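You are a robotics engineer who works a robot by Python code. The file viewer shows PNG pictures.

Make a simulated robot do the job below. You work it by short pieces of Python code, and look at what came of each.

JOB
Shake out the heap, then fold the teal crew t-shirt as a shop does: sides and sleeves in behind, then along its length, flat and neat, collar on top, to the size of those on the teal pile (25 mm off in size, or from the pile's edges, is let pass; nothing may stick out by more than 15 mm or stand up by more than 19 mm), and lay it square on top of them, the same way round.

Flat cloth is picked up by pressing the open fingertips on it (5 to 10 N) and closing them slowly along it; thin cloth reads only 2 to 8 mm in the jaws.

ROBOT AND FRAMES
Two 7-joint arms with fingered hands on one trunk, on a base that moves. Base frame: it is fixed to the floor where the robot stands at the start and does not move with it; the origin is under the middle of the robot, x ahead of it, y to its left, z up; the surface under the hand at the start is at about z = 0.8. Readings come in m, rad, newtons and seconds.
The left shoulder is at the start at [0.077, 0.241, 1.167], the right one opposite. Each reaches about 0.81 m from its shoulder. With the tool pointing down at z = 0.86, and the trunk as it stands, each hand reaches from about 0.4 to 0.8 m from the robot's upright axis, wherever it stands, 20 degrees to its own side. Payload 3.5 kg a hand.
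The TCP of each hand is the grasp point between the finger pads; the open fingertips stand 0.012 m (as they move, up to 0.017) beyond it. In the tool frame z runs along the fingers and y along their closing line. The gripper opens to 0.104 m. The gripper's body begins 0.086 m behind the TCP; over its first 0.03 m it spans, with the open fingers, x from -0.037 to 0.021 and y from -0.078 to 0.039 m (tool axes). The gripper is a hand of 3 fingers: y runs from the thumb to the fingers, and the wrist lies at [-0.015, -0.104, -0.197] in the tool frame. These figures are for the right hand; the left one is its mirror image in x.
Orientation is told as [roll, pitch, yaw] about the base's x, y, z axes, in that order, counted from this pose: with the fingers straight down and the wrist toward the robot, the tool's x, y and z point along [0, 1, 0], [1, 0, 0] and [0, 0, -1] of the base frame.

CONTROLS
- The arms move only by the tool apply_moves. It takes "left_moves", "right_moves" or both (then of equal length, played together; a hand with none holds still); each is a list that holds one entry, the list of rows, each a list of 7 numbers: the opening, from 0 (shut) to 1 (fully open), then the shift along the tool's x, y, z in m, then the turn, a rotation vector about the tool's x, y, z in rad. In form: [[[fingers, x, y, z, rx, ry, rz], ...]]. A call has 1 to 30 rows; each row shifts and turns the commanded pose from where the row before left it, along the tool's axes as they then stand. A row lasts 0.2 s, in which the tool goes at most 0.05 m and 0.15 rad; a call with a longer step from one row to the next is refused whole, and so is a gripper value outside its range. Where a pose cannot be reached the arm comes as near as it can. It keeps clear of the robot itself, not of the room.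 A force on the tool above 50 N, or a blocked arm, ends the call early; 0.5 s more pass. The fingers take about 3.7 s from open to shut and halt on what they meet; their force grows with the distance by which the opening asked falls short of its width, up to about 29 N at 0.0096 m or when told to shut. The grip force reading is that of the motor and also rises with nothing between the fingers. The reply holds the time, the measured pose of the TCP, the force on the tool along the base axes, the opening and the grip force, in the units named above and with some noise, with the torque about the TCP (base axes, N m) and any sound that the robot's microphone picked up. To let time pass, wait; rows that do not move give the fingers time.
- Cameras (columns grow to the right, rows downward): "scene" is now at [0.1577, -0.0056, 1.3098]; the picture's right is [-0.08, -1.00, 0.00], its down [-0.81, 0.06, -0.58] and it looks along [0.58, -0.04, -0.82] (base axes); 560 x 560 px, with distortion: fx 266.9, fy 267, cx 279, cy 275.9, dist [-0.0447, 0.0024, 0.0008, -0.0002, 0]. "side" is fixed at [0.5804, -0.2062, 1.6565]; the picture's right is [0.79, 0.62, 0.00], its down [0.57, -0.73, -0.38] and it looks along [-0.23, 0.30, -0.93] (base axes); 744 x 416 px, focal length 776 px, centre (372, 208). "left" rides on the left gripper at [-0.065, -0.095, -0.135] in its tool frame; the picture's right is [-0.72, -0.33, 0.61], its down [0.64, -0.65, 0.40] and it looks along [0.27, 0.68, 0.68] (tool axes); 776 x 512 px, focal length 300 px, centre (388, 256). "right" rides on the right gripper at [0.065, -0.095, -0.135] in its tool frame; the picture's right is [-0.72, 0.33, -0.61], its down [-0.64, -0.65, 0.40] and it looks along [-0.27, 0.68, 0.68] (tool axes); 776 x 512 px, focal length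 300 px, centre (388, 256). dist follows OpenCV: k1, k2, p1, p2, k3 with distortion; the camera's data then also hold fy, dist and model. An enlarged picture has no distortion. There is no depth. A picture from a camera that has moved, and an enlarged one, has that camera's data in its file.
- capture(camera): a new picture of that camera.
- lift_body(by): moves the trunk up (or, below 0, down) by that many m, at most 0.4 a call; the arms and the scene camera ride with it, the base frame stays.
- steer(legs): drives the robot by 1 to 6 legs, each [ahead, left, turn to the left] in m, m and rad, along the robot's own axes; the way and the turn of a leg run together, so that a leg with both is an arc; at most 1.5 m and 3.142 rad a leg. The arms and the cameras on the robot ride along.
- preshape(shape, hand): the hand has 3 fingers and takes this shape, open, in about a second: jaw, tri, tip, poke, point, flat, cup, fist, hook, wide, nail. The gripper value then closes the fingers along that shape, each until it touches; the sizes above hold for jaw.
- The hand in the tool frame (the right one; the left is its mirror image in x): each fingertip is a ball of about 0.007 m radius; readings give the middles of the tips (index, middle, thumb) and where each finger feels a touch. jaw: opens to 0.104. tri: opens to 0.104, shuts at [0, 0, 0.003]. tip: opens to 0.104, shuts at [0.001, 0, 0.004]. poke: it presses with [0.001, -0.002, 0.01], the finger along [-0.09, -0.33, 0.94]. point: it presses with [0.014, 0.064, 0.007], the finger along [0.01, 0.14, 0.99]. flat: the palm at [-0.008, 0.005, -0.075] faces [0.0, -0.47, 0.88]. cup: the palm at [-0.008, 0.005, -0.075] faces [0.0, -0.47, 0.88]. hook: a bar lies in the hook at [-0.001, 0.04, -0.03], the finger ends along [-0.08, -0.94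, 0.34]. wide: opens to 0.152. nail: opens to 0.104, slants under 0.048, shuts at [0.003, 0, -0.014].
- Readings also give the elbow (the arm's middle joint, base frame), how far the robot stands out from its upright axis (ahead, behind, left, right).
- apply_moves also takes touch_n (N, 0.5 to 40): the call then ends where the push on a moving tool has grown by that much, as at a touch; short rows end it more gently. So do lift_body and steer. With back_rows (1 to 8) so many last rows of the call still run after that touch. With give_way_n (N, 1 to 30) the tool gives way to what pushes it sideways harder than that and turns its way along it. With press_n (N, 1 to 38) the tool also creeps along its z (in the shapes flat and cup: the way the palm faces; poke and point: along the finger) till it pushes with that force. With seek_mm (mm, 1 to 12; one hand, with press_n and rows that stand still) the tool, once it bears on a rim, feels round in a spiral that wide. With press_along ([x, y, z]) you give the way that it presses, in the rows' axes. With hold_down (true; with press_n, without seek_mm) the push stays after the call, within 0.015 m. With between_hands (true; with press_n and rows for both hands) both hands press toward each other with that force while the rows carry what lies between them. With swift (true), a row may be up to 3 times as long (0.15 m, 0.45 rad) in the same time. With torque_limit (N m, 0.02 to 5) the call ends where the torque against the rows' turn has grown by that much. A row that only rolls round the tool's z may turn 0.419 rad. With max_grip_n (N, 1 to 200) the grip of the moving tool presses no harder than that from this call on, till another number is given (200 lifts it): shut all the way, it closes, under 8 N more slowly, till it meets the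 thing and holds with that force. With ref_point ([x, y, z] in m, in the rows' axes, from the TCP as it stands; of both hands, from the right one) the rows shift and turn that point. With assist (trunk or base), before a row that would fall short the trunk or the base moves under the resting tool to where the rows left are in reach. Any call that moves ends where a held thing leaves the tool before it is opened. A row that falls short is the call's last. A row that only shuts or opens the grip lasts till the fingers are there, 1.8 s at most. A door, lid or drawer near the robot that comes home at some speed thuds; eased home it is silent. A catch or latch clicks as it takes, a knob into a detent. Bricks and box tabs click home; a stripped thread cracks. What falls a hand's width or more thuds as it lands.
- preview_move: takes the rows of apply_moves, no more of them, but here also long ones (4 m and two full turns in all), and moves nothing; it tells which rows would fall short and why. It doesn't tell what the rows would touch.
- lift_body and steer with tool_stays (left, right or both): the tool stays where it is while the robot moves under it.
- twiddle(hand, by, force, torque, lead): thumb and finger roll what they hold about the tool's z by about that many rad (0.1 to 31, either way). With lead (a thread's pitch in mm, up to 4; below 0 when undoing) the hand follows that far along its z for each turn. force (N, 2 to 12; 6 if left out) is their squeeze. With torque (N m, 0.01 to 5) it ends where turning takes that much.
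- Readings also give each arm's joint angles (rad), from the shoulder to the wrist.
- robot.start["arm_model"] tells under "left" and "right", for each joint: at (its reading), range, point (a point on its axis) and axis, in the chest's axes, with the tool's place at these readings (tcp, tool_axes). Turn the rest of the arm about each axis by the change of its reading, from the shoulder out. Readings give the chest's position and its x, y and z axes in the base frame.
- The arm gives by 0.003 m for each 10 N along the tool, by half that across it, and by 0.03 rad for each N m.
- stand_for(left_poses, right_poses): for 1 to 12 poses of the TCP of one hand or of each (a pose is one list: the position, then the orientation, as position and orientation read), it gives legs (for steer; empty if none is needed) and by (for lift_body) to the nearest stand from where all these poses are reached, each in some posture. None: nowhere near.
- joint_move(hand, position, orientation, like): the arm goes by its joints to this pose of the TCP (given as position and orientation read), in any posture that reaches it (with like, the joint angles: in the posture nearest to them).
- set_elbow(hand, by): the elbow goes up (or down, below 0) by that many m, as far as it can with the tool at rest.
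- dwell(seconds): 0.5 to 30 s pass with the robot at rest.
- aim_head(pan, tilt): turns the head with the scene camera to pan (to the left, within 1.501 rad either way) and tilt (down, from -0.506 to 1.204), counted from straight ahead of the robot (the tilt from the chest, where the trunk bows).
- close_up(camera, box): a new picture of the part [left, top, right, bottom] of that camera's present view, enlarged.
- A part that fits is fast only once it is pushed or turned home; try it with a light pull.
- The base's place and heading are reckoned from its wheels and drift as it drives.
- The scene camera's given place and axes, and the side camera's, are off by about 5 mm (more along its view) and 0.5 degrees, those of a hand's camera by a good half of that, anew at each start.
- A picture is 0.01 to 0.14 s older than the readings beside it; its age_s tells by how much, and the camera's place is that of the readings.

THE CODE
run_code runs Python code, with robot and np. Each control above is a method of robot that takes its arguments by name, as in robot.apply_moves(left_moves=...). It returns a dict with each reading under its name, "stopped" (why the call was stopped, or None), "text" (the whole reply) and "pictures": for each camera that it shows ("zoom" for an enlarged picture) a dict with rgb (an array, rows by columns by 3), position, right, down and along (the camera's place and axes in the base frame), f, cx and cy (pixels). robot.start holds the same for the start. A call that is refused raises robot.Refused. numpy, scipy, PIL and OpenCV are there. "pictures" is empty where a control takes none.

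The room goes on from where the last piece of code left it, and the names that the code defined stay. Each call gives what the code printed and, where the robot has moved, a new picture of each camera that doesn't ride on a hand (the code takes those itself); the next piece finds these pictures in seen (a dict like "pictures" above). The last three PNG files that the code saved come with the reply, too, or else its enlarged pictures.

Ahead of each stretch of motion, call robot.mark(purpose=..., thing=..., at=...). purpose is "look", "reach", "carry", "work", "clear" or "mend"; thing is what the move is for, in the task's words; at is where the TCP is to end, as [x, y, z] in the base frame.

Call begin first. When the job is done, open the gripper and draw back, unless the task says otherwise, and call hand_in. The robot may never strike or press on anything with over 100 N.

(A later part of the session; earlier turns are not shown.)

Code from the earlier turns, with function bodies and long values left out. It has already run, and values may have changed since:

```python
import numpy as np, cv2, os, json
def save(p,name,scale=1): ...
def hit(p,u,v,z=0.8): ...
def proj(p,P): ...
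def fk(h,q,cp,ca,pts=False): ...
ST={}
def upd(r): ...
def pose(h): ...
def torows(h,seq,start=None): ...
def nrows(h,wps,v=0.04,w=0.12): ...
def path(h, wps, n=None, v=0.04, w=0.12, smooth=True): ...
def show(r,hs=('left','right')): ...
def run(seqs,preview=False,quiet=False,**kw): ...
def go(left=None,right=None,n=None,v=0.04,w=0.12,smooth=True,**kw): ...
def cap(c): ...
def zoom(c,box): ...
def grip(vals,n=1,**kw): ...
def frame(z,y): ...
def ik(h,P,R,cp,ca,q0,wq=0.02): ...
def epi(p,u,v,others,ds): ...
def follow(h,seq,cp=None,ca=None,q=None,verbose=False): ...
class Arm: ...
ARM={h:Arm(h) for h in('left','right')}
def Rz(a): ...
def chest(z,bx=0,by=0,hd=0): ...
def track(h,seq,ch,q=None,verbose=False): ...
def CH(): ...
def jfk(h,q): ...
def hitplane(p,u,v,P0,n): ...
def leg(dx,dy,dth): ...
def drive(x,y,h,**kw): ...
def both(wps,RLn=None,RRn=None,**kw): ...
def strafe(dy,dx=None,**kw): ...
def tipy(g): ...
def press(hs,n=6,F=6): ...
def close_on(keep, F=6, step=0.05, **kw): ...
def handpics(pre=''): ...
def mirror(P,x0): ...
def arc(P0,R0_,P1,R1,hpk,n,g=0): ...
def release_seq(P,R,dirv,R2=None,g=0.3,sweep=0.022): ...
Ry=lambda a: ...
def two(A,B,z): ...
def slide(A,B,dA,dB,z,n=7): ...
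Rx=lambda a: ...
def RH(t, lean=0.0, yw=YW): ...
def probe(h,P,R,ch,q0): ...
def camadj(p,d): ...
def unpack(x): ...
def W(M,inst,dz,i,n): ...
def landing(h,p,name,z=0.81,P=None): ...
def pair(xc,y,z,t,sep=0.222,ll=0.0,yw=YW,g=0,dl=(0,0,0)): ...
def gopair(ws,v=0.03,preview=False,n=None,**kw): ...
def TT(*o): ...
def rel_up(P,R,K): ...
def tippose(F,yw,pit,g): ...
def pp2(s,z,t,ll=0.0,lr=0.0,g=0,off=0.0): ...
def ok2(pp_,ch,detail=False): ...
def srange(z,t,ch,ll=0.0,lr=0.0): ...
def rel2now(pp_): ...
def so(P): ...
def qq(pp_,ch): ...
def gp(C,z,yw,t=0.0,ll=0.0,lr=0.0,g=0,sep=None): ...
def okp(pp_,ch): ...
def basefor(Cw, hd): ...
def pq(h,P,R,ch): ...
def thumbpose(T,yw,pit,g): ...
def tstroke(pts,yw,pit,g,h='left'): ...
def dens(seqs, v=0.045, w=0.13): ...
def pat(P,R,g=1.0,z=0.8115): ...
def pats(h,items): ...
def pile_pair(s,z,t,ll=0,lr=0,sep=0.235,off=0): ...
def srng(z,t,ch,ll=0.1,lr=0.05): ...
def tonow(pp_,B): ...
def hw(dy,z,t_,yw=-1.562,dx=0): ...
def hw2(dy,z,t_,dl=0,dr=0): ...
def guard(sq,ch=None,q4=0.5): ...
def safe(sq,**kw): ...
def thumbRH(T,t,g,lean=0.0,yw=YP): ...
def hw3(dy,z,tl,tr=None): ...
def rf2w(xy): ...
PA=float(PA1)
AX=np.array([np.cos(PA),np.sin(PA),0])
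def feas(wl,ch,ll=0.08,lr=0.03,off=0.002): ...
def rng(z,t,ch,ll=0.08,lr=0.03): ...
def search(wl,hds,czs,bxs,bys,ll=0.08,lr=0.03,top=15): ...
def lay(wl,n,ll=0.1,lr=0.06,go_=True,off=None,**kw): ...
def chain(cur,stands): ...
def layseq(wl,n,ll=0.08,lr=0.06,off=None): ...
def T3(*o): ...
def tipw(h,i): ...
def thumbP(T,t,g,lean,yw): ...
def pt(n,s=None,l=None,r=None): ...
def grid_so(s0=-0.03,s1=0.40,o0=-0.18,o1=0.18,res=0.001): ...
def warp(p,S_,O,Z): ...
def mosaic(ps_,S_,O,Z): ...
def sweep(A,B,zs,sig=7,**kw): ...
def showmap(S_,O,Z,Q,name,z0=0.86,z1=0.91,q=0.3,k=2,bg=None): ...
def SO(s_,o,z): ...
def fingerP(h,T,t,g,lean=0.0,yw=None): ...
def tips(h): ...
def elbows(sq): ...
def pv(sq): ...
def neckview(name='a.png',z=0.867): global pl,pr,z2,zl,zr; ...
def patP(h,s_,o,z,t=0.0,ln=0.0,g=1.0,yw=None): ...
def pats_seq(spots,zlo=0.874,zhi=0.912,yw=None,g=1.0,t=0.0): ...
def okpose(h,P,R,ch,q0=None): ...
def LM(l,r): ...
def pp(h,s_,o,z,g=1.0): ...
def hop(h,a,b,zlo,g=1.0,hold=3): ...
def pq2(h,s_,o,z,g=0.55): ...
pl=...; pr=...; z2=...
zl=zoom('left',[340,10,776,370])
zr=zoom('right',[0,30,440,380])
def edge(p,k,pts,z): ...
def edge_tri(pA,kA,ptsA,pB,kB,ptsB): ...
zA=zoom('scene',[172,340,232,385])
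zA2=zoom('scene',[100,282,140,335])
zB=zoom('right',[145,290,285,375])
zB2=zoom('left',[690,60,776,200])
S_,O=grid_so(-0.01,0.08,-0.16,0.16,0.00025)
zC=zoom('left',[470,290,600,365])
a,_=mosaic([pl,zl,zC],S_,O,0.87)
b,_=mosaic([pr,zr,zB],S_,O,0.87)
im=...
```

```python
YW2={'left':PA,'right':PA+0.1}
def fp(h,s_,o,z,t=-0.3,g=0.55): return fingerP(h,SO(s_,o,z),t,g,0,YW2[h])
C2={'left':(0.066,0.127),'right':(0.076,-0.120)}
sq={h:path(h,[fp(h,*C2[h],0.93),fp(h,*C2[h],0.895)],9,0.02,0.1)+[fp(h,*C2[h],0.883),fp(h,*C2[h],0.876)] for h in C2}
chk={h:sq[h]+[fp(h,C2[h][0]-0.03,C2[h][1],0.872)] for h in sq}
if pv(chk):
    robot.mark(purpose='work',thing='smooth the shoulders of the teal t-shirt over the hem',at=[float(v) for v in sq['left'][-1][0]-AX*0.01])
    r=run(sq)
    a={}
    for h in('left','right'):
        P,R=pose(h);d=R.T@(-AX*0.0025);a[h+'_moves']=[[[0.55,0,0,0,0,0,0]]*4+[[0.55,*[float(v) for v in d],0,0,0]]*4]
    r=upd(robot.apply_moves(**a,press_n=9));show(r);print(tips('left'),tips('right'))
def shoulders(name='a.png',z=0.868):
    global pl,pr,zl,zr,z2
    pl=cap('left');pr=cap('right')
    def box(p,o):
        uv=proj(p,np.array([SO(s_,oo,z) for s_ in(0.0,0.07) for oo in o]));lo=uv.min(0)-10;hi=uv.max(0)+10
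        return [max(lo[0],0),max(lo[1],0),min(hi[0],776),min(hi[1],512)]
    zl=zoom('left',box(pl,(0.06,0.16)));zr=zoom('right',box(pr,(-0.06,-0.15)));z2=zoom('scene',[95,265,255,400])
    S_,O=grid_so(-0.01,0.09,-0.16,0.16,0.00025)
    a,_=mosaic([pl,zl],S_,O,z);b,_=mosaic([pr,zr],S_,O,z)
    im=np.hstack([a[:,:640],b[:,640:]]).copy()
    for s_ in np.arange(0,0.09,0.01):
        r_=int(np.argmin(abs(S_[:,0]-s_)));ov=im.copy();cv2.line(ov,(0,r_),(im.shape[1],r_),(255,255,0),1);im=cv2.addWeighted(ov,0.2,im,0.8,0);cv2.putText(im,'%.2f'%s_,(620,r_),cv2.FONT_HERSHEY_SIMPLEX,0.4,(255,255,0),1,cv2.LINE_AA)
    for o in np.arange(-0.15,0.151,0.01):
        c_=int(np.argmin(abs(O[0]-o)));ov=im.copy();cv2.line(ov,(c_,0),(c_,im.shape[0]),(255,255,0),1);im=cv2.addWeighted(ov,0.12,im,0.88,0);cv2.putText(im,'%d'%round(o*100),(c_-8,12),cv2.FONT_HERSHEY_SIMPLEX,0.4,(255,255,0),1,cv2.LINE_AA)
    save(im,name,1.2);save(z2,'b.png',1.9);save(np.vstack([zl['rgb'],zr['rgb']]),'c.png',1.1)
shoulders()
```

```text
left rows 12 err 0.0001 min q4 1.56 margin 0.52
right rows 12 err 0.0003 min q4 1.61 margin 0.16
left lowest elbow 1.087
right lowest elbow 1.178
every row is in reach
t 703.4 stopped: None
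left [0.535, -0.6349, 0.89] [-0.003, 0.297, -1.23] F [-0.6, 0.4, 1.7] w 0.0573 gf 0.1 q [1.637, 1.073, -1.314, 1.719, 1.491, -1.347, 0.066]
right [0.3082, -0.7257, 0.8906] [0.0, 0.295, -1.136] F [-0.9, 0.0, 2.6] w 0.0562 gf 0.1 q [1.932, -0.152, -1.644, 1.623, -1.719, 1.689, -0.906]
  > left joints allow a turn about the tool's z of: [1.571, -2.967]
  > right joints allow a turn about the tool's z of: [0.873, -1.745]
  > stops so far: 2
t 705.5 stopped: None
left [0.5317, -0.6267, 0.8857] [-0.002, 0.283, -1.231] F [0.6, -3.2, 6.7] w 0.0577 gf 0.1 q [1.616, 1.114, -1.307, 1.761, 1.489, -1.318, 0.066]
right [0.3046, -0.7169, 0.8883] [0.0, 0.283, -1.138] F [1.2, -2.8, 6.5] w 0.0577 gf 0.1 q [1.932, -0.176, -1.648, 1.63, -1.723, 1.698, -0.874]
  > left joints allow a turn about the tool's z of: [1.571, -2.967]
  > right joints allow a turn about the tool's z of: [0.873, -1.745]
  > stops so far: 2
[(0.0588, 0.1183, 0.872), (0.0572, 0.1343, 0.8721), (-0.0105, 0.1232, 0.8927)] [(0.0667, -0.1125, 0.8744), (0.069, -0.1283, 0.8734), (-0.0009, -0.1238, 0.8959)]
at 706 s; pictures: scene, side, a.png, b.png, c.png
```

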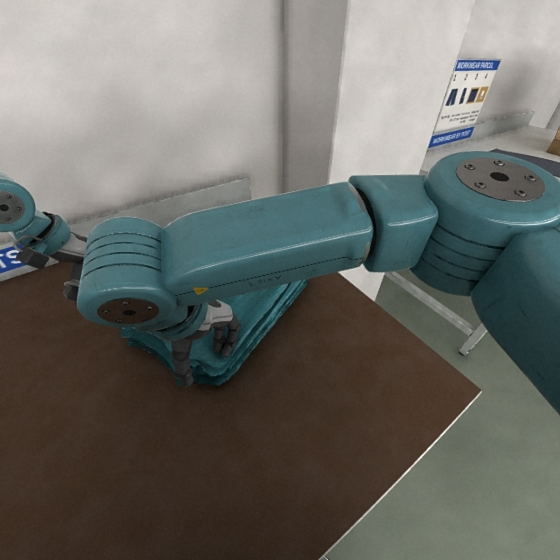

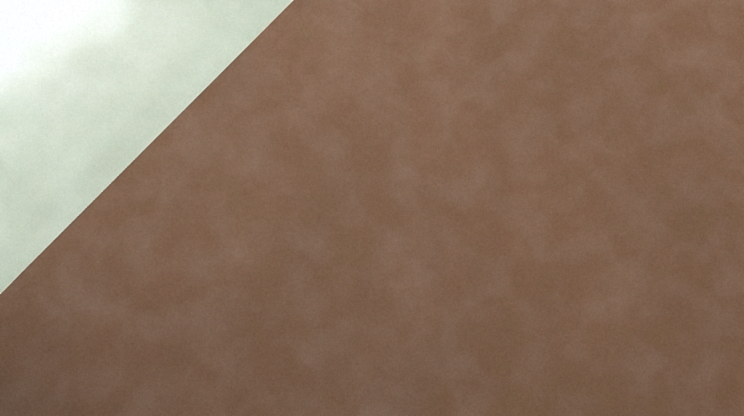

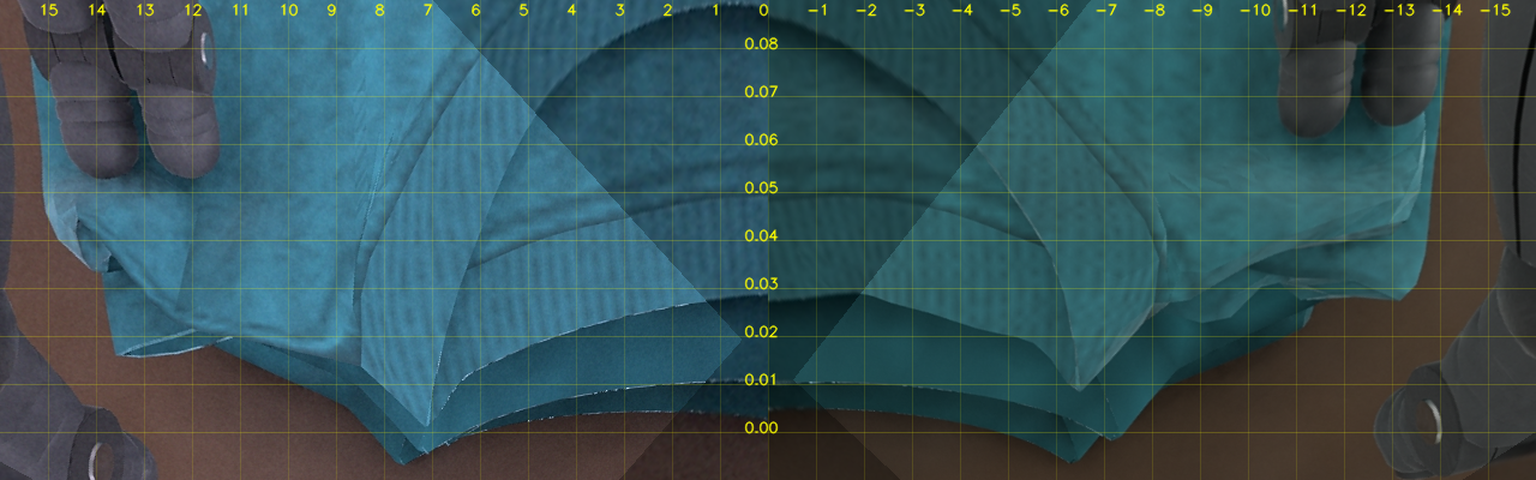

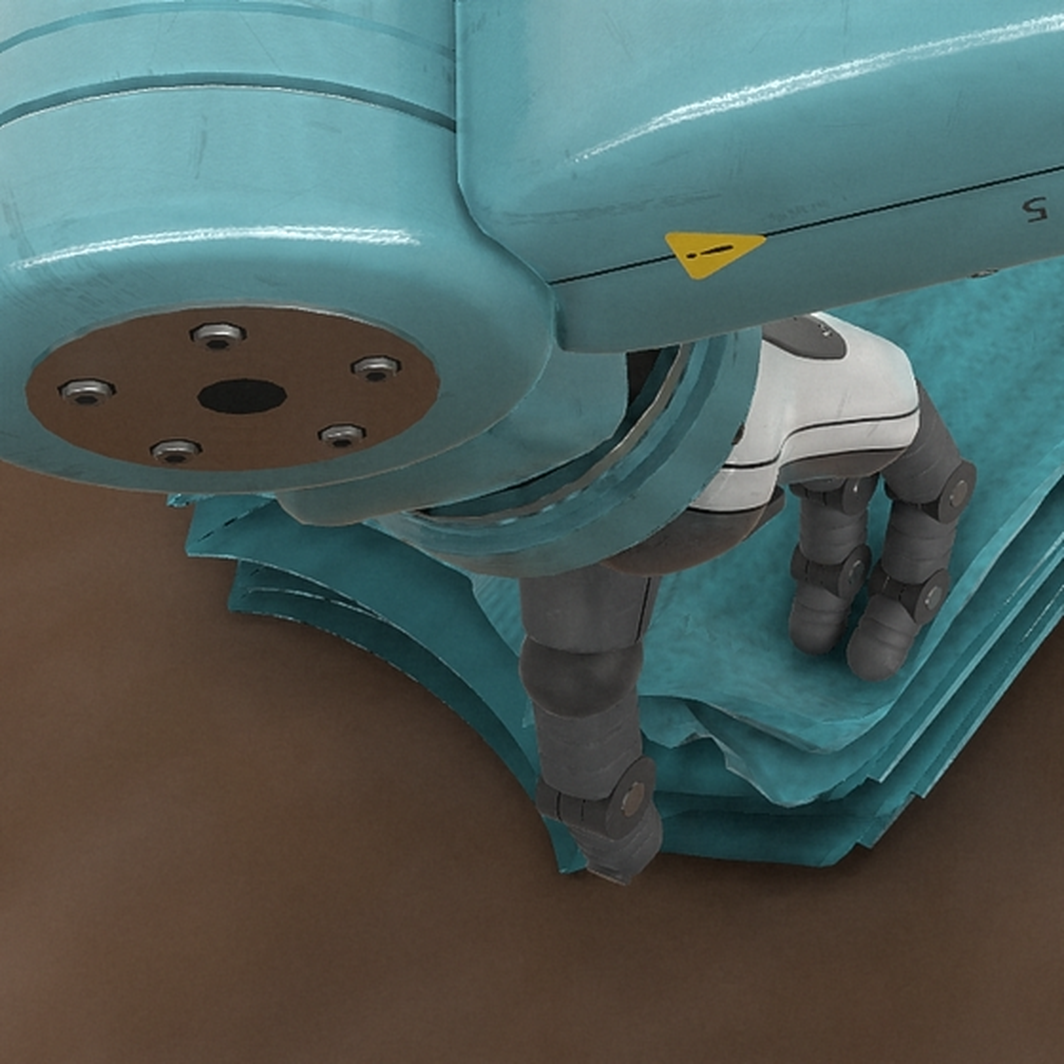

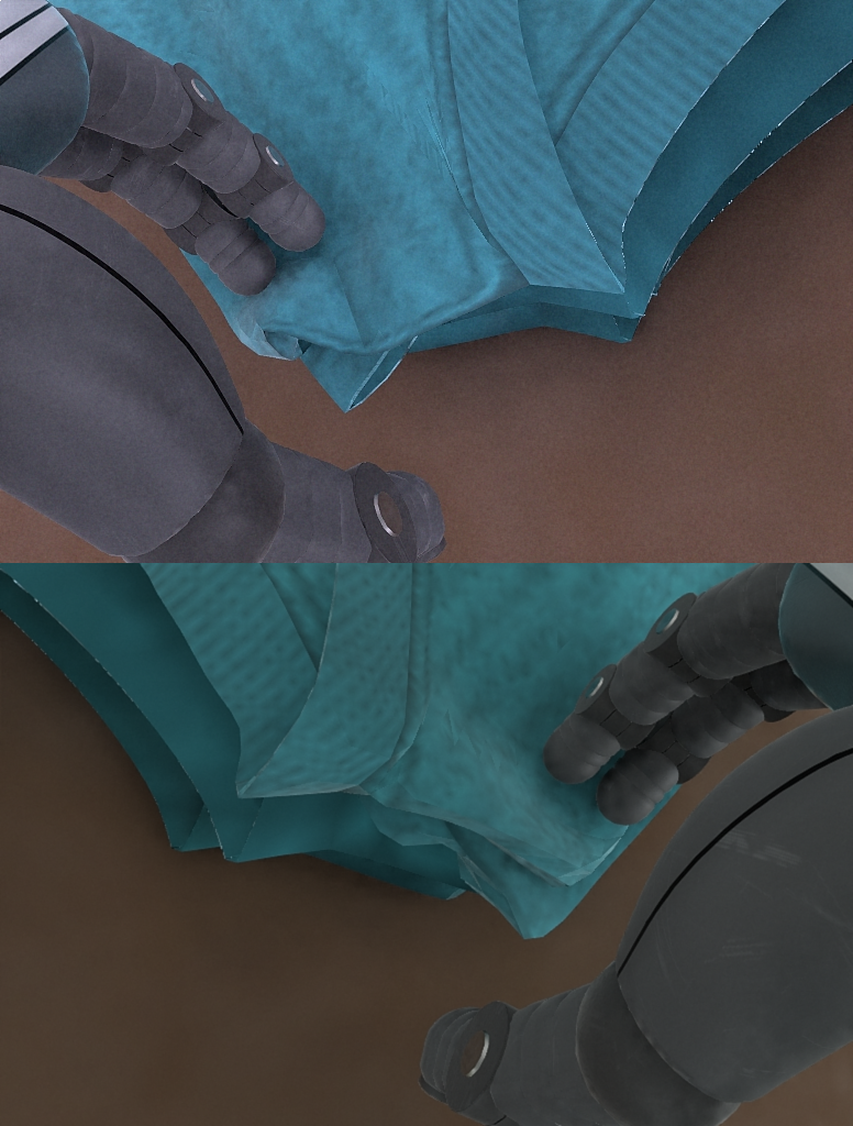

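```python
FZ={'left':(0.058,0.1263,0.8724,0.8690,PA-0.1),'right':(0.068,-0.1204,0.8742,0.8705,PA+0.15)}
def anch(h,g,zt=None,t=None,ds=0,dz=0):
    s_,o,zf,zth,yw=FZ[h];zth=zth if zt is None else zt
    if t is None: t=float(np.arcsin(np.clip((zf-zth+0.0015)/(2*tipy(max(g,0.07))+0.001),-0.6,0.25)))
    return fingerP(h,SO(s_+ds,o,zf+dz),t,g,0,yw)
sq={}
for h in FZ:
    zt=FZ[h][3]
    sq[h]=[anch(h,g,z) for g,z in((0.5,0.890),(0.45,0.886),(0.40,0.882),(0.35,0.877),(0.31,0.873),(0.28,zt+0.001),(0.25,zt),(0.21,zt),(0.17,zt),(0.13,zt),(0.09,zt),(0.05,zt),(0.0,zt),(0.0,zt),(0.0,zt))]
    print(h,[so(P+R@np.array([0,-tipy(g)-0.001,0.002])) for P,R,g in sq[h][::2]])
print(pv({h:sq[h]+[anch(h,0,ds=-0.015,dz=0.008,t=0.3),anch(h,0.3,ds=-0.035,dz=0.008,t=0.0)] for h in sq}))
```

```text
left [(-0.0066, 0.1303, 0.89), (0.0022, 0.1294, 0.882), (0.0107, 0.1285, 0.873), (0.0171, 0.1279, 0.869), (0.0254, 0.1271, 0.869), (0.0337, 0.1262, 0.869), (0.0429, 0.1253, 0.8706), (0.0429, 0.1253, 0.8706)]
right [(0.0032, -0.1277, 0.89), (0.0122, -0.1263, 0.882), (0.0209, -0.125, 0.873), (0.0272, -0.124, 0.8705), (0.0355, -0.1228, 0.8705), (0.0438, -0.1215, 0.8705), (0.0529, -0.1202, 0.8722), (0.0529, -0.1202, 0.8722)]
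left rows 19 err 0.0001 min q4 1.74 margin 0.57
right rows 19 err 0.0172 min q4 1.67 margin 0.05
left lowest elbow 1.062
right lowest elbow 1.118
every row is in reach
False
at 706 s; pictures: scene, side
```

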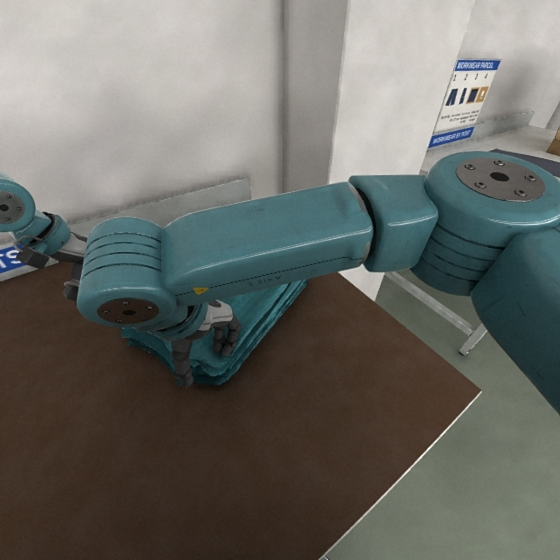

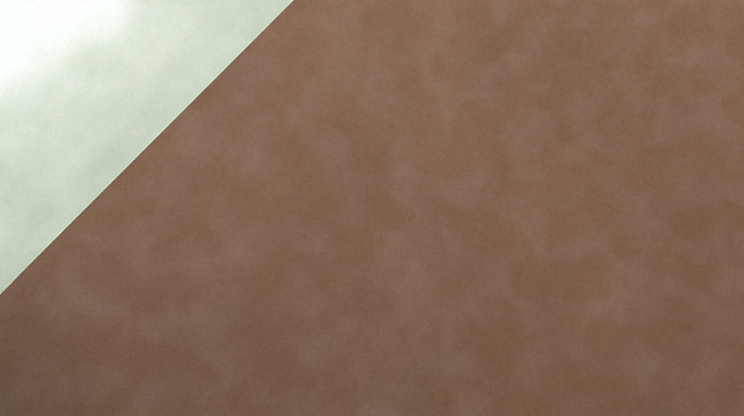

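```python
def rowsinfo(h,seq):
    c,C=CH();q=np.array(ST[h+'_joint angles']);o=[]
    for P,R,g in seq:
        q,e,_=ARM[h].ik(C.T@(P-c),C.T@R,q);o.append((round(float(e),3),float(q[1].round(2)),float(q[5].round(2))))
    return o
for yw in(0.15,0.3):
    FZ['right']=(0.068,-0.1204,0.8742,0.8705,PA+yw);h='right';zt=FZ[h][3]
    s_=[anch(h,g,z) for g,z in((0.5,0.890),(0.40,0.882),(0.31,0.873),(0.25,zt),(0.17,zt),(0.09,zt),(0.0,zt))]+[anch(h,0,ds=-0.015,dz=0.008,t=0.15),anch(h,0.3,ds=-0.035,dz=0.008,t=-0.1)]
    print(yw,rowsinfo(h,s_))
```

```text
0.15 [(0.0, -0.2, 1.63), (0.0, -0.25, 1.62), (0.0, -0.34, 1.67), (0.0, -0.35, 1.79), (0.0, -0.35, 1.84), (0.0, -0.35, 1.95), (0.0, -0.35, 1.95), (0.0, -0.35, 1.88), (0.0, -0.31, 1.72)]
0.3 [(0.0, -0.15, 1.59), (0.0, -0.2, 1.58), (0.0, -0.28, 1.63), (0.0, -0.32, 1.65), (0.0, -0.33, 1.67), (0.0, -0.35, 1.7), (0.0, -0.35, 1.71), (0.0, -0.33, 1.68), (0.0, -0.28, 1.6)]
at 706 s; pictures: none, as the robot has not moved
```

```python
FZ['right']=(0.068,-0.1204,0.8742,0.8705,PA+0.25)
sq={}
for h in FZ:
    zt=FZ[h][3]
    sq[h]=[anch(h,g,z) for g,z in((0.5,0.890),(0.45,0.886),(0.40,0.882),(0.35,0.877),(0.31,0.873),(0.28,zt+0.001),(0.25,zt),(0.21,zt),(0.17,zt),(0.13,zt),(0.09,zt),(0.05,zt),(0.0,zt),(0.0,zt),(0.0,zt))]
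# the jaws stop on the cloth at about g=0.05: keep the pose of that opening for the last rows
for h in sq:
    P,R,g=sq[h][11]
    for i in(12,13,14): sq[h][i]=(P,R,0.0)
if pv(sq):
    robot.mark(purpose='work',thing='pinch the shoulders of the teal t-shirt',at=[float(v) for v in sq['left'][-1][0]])
    r=run(sq);print(tips('left'),tips('right'))
    shoulders()
```

```text
left rows 16 err 0.0 min q4 1.74 margin 0.62
right rows 16 err 0.0002 min q4 1.67 margin 0.05
left lowest elbow 1.063
right lowest elbow 1.152
every row is in reach
Traceback (most recent call last):
  File "code339", line 12, in <module>
    r=run(sq);print(tips('left'),tips('right'))
  File "code7", line 50, in run
    r=upd(robot.apply_moves(**a,**kw))
          ~~~~~~~~~~~~~~~~~^^^^^^^^^^
Refused: row 1 steps farther than a row can; nothing moved
at 706 s; pictures: scene, side
```

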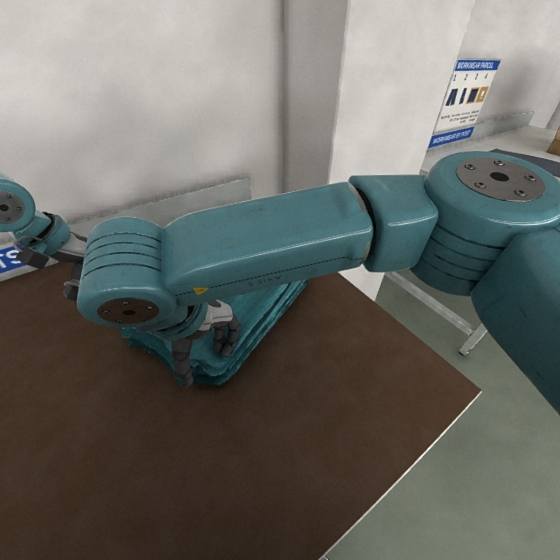

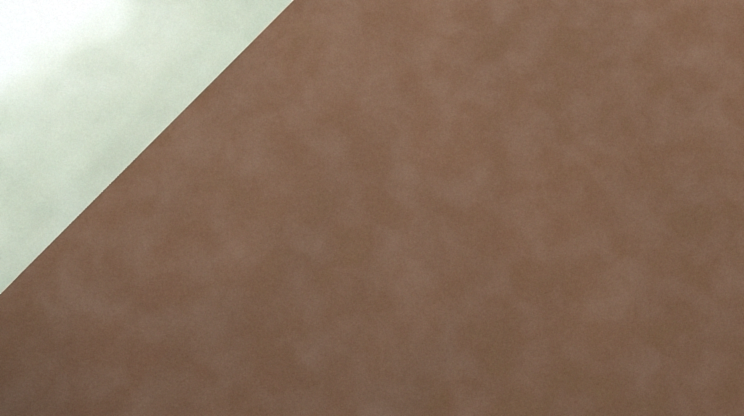

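```python
robot.mark(purpose='work',thing='pinch the shoulders of the teal t-shirt',at=[float(v) for v in sq['left'][-1][0]])
r=run(dens(sq,0.02,0.08));print(tips('left'),tips('right'))
shoulders()
```

```text
t 710.4 stopped: None
left [0.54, -0.6447, 0.8733] [-0.002, -0.209, -1.328] F [0.0, 0.2, 6.5] w 0.0041 gf 28.8 q [1.372, 1.347, -1.257, 1.892, 1.618, -0.658, -0.218]
right [0.3115, -0.7359, 0.8752] [0.005, -0.22, -0.979] F [-0.6, 2.6, 5.0] w 0.0059 gf 28.9 q [1.819, -0.293, -1.752, 1.763, -2.211, 1.998, -0.846]
  > left_mean force: [0.25, 0.63, 6.11]
  > right_mean force: [-0.94, 2.18, 4.49]
  > left joints allow a turn about the tool's z of: [2.793, -2.793]
  > right joints allow a turn about the tool's z of: [0.349, -1.92]
  > stops so far: 2
[(0.0484, 0.1105, 0.8727), (0.0539, 0.1353, 0.8715), (0.0443, 0.1231, 0.874)] [(0.0625, -0.1095, 0.874), (0.0666, -0.1288, 0.8747), (0.0495, -0.1187, 0.8728)]
at 711 s; pictures: scene, side, a.png, b.png, c.png
```

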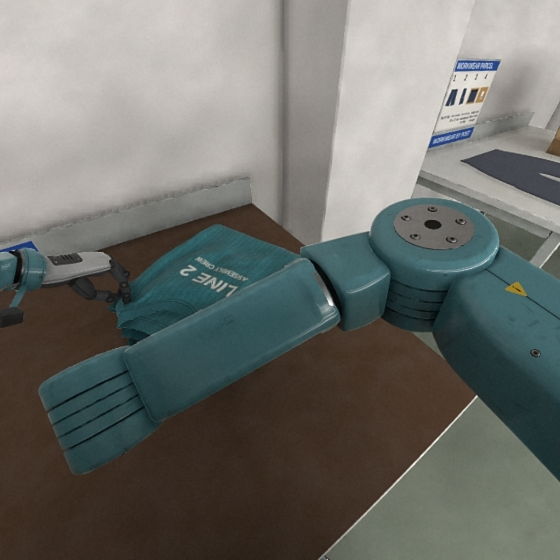

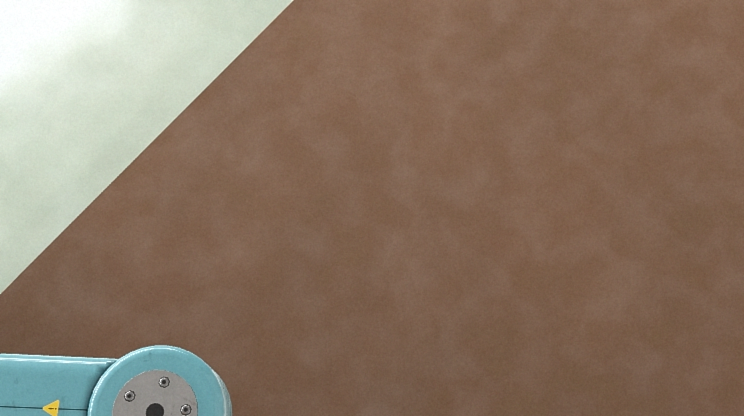

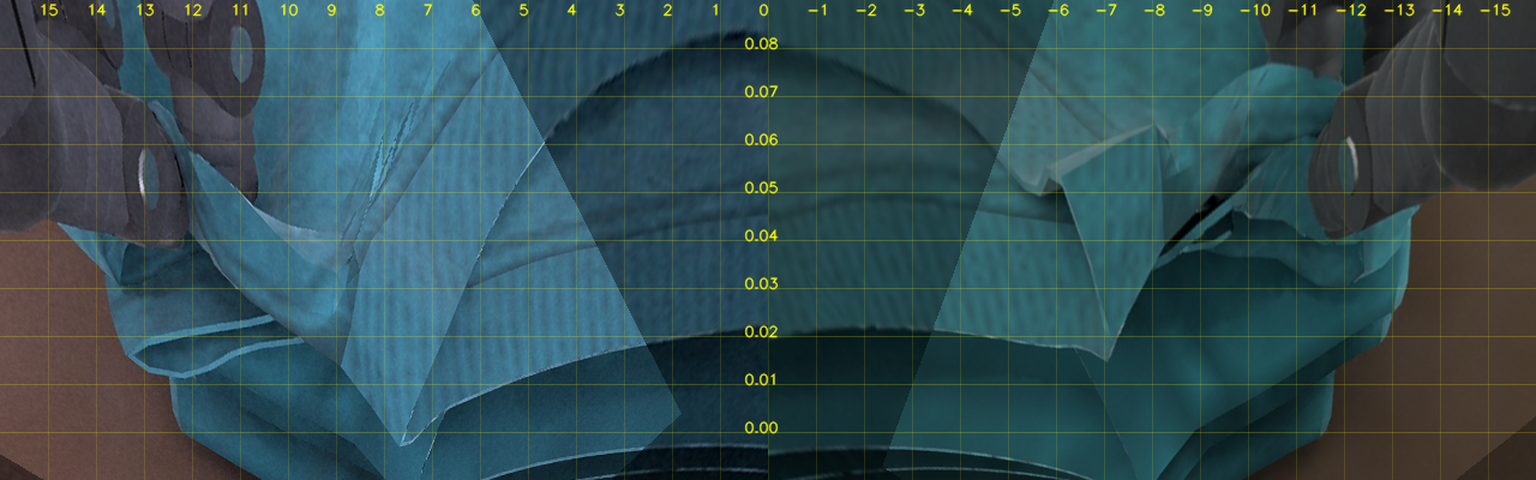

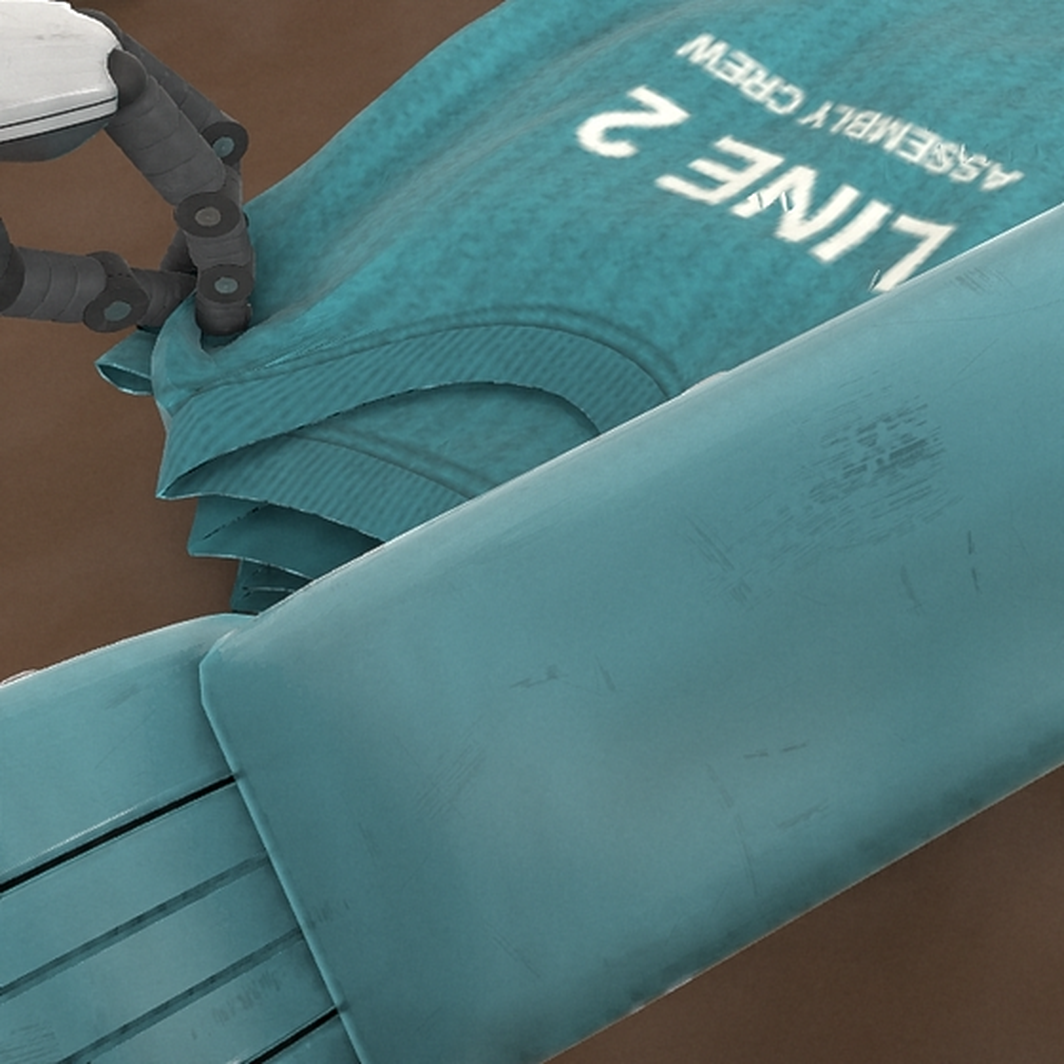

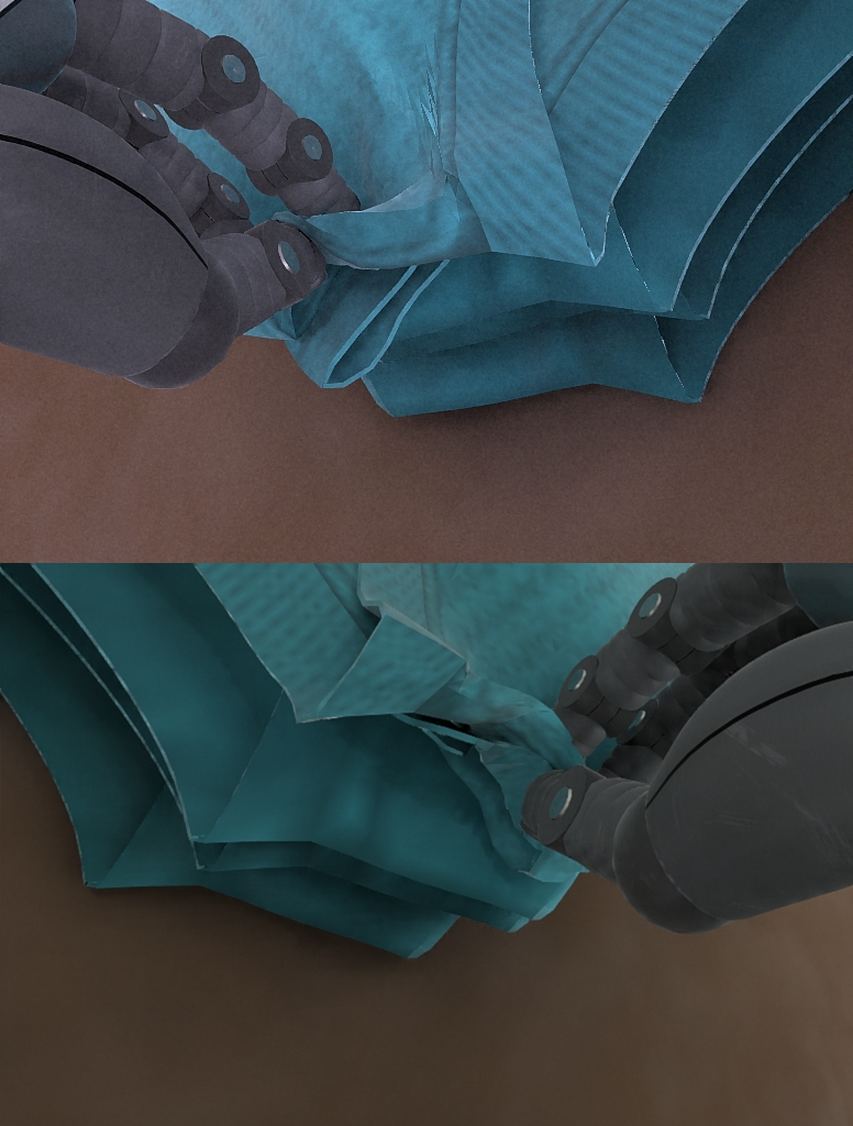

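```python
za=zoom('right',[290,230,450,370]);zb=zoom('left',[340,250,490,380]);save(za,'a.png',1.5);save(zb,'b.png',1.5)
save(np.vstack([pl['rgb'],pr['rgb']]),'c.png',1.2)
```

```text
at 711 s; pictures: a.png, b.png, c.png
```

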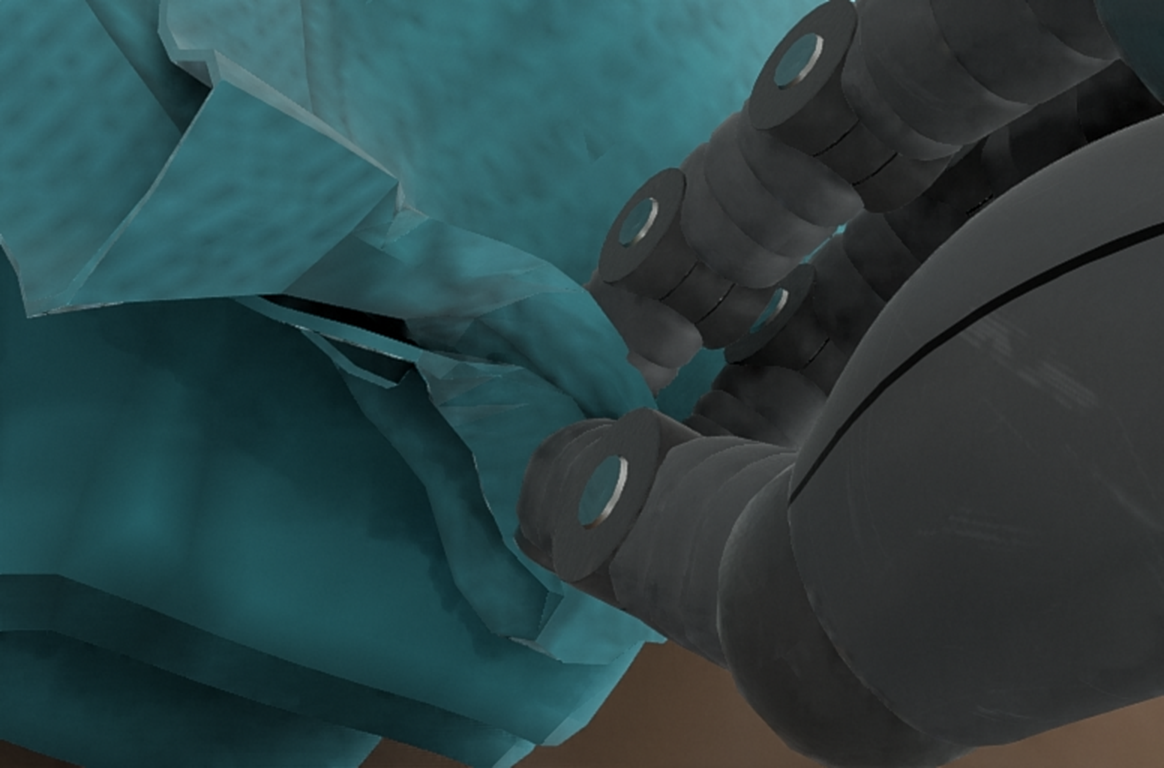

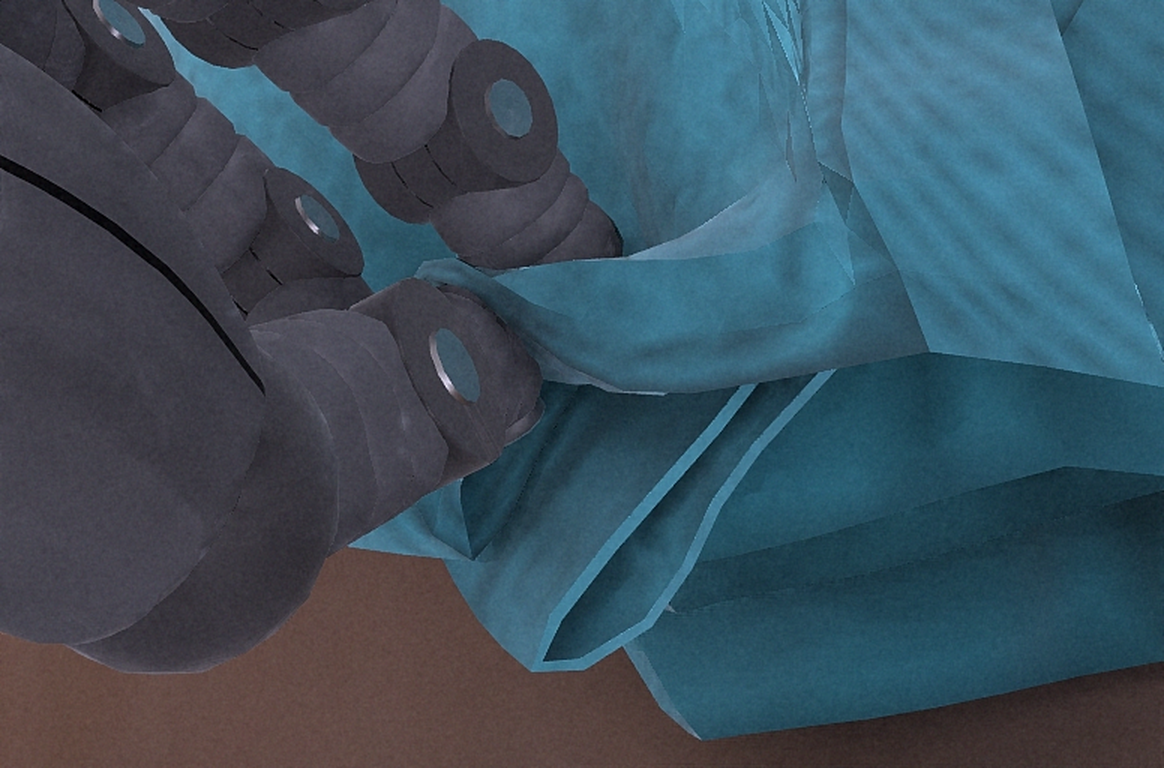

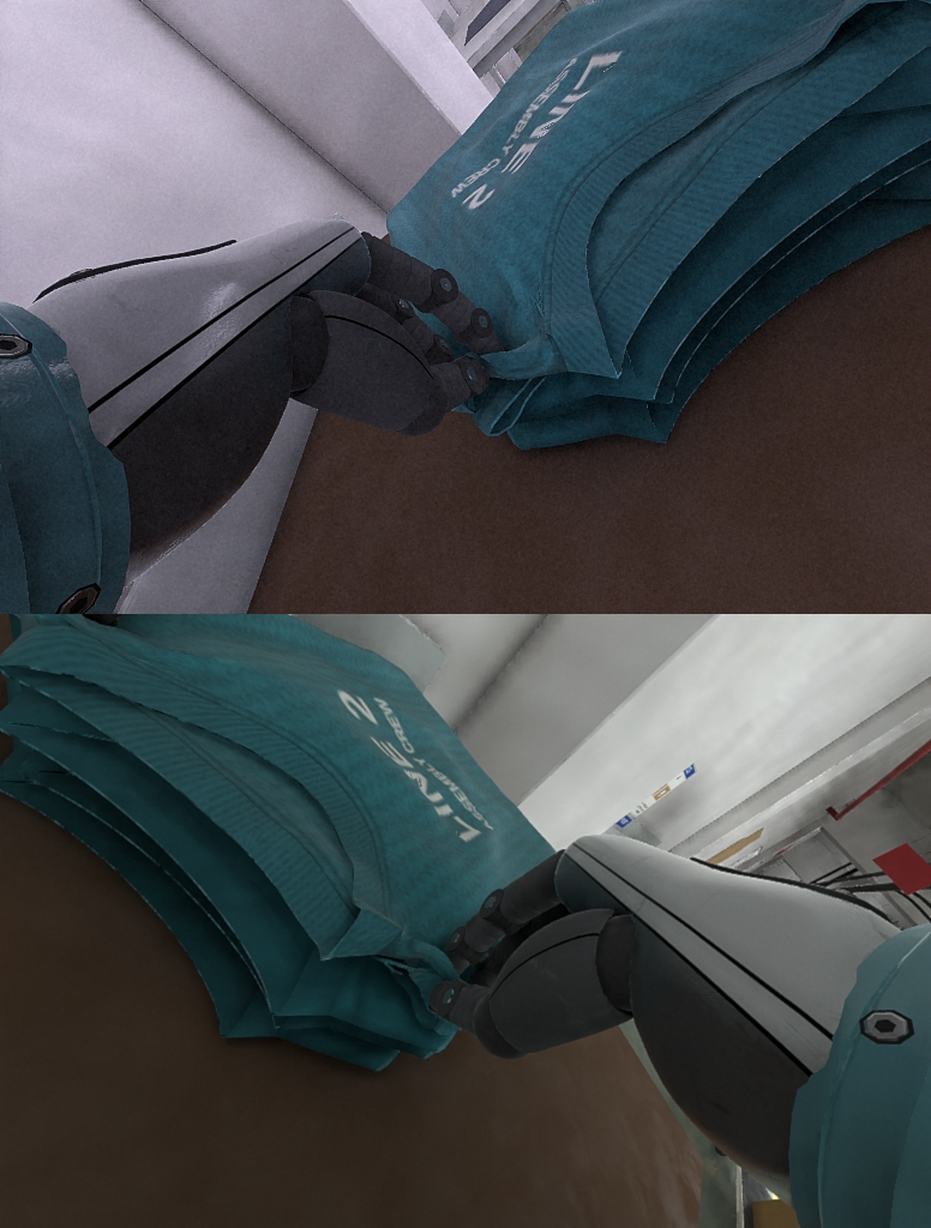

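```python
sq={}
for h in('left','right'):
    P,R=pose(h);sq[h]=[(P-AX*d+[0,0,dz],R,0) for d,dz in((0,0.004),(0.001,0.008),(0.003,0.011),(0.006,0.012),(0.009,0.012))]
pv(sq)
robot.mark(purpose='work',thing='draw the shoulders of the teal t-shirt over the hem',at=[float(v) for v in sq['left'][-1][0]])
r=run(sq);print(tips('left'),tips('right'))
shoulders('a.png',0.862)
za=zoom('right',[290,230,450,370]);zb=zoom('left',[340,250,490,380]);save(np.vstack([zb['rgb'],za['rgb']]),'c.png',1.2)
```

```text
left rows 5 err 0.0 min q4 1.89 margin 0.59
right rows 5 err 0.0002 min q4 1.77 margin 0.05
left lowest elbow 1.067
right lowest elbow 1.146
every row is in reach
t 712.2 stopped: None
left [0.537, -0.6369, 0.882] [-0.003, -0.204, -1.33] F [0.2, -0.8, 0.5] w 0.0037 gf 28.5 q [1.381, 1.379, -1.241, 1.918, 1.641, -0.682, -0.223]
right [0.3095, -0.7285, 0.8845] [0.003, -0.218, -0.981] F [1.2, 0.2, -0.5] w 0.0059 gf 28.7 q [1.834, -0.312, -1.728, 1.761, -2.187, 2.019, -0.845]
  > left joints allow a turn about the tool's z of: [2.967, -2.793]
  > right joints allow a turn about the tool's z of: [0.175, -1.92]
  > stops so far: 2
[(0.04, 0.1103, 0.8814), (0.0454, 0.1346, 0.8803), (0.036, 0.1228, 0.8827)] [(0.0562, -0.1102, 0.8826), (0.058, -0.1273, 0.8833), (0.0418, -0.1195, 0.8834)]
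at 712 s; pictures: scene, side, a.png, b.png, c.png
```

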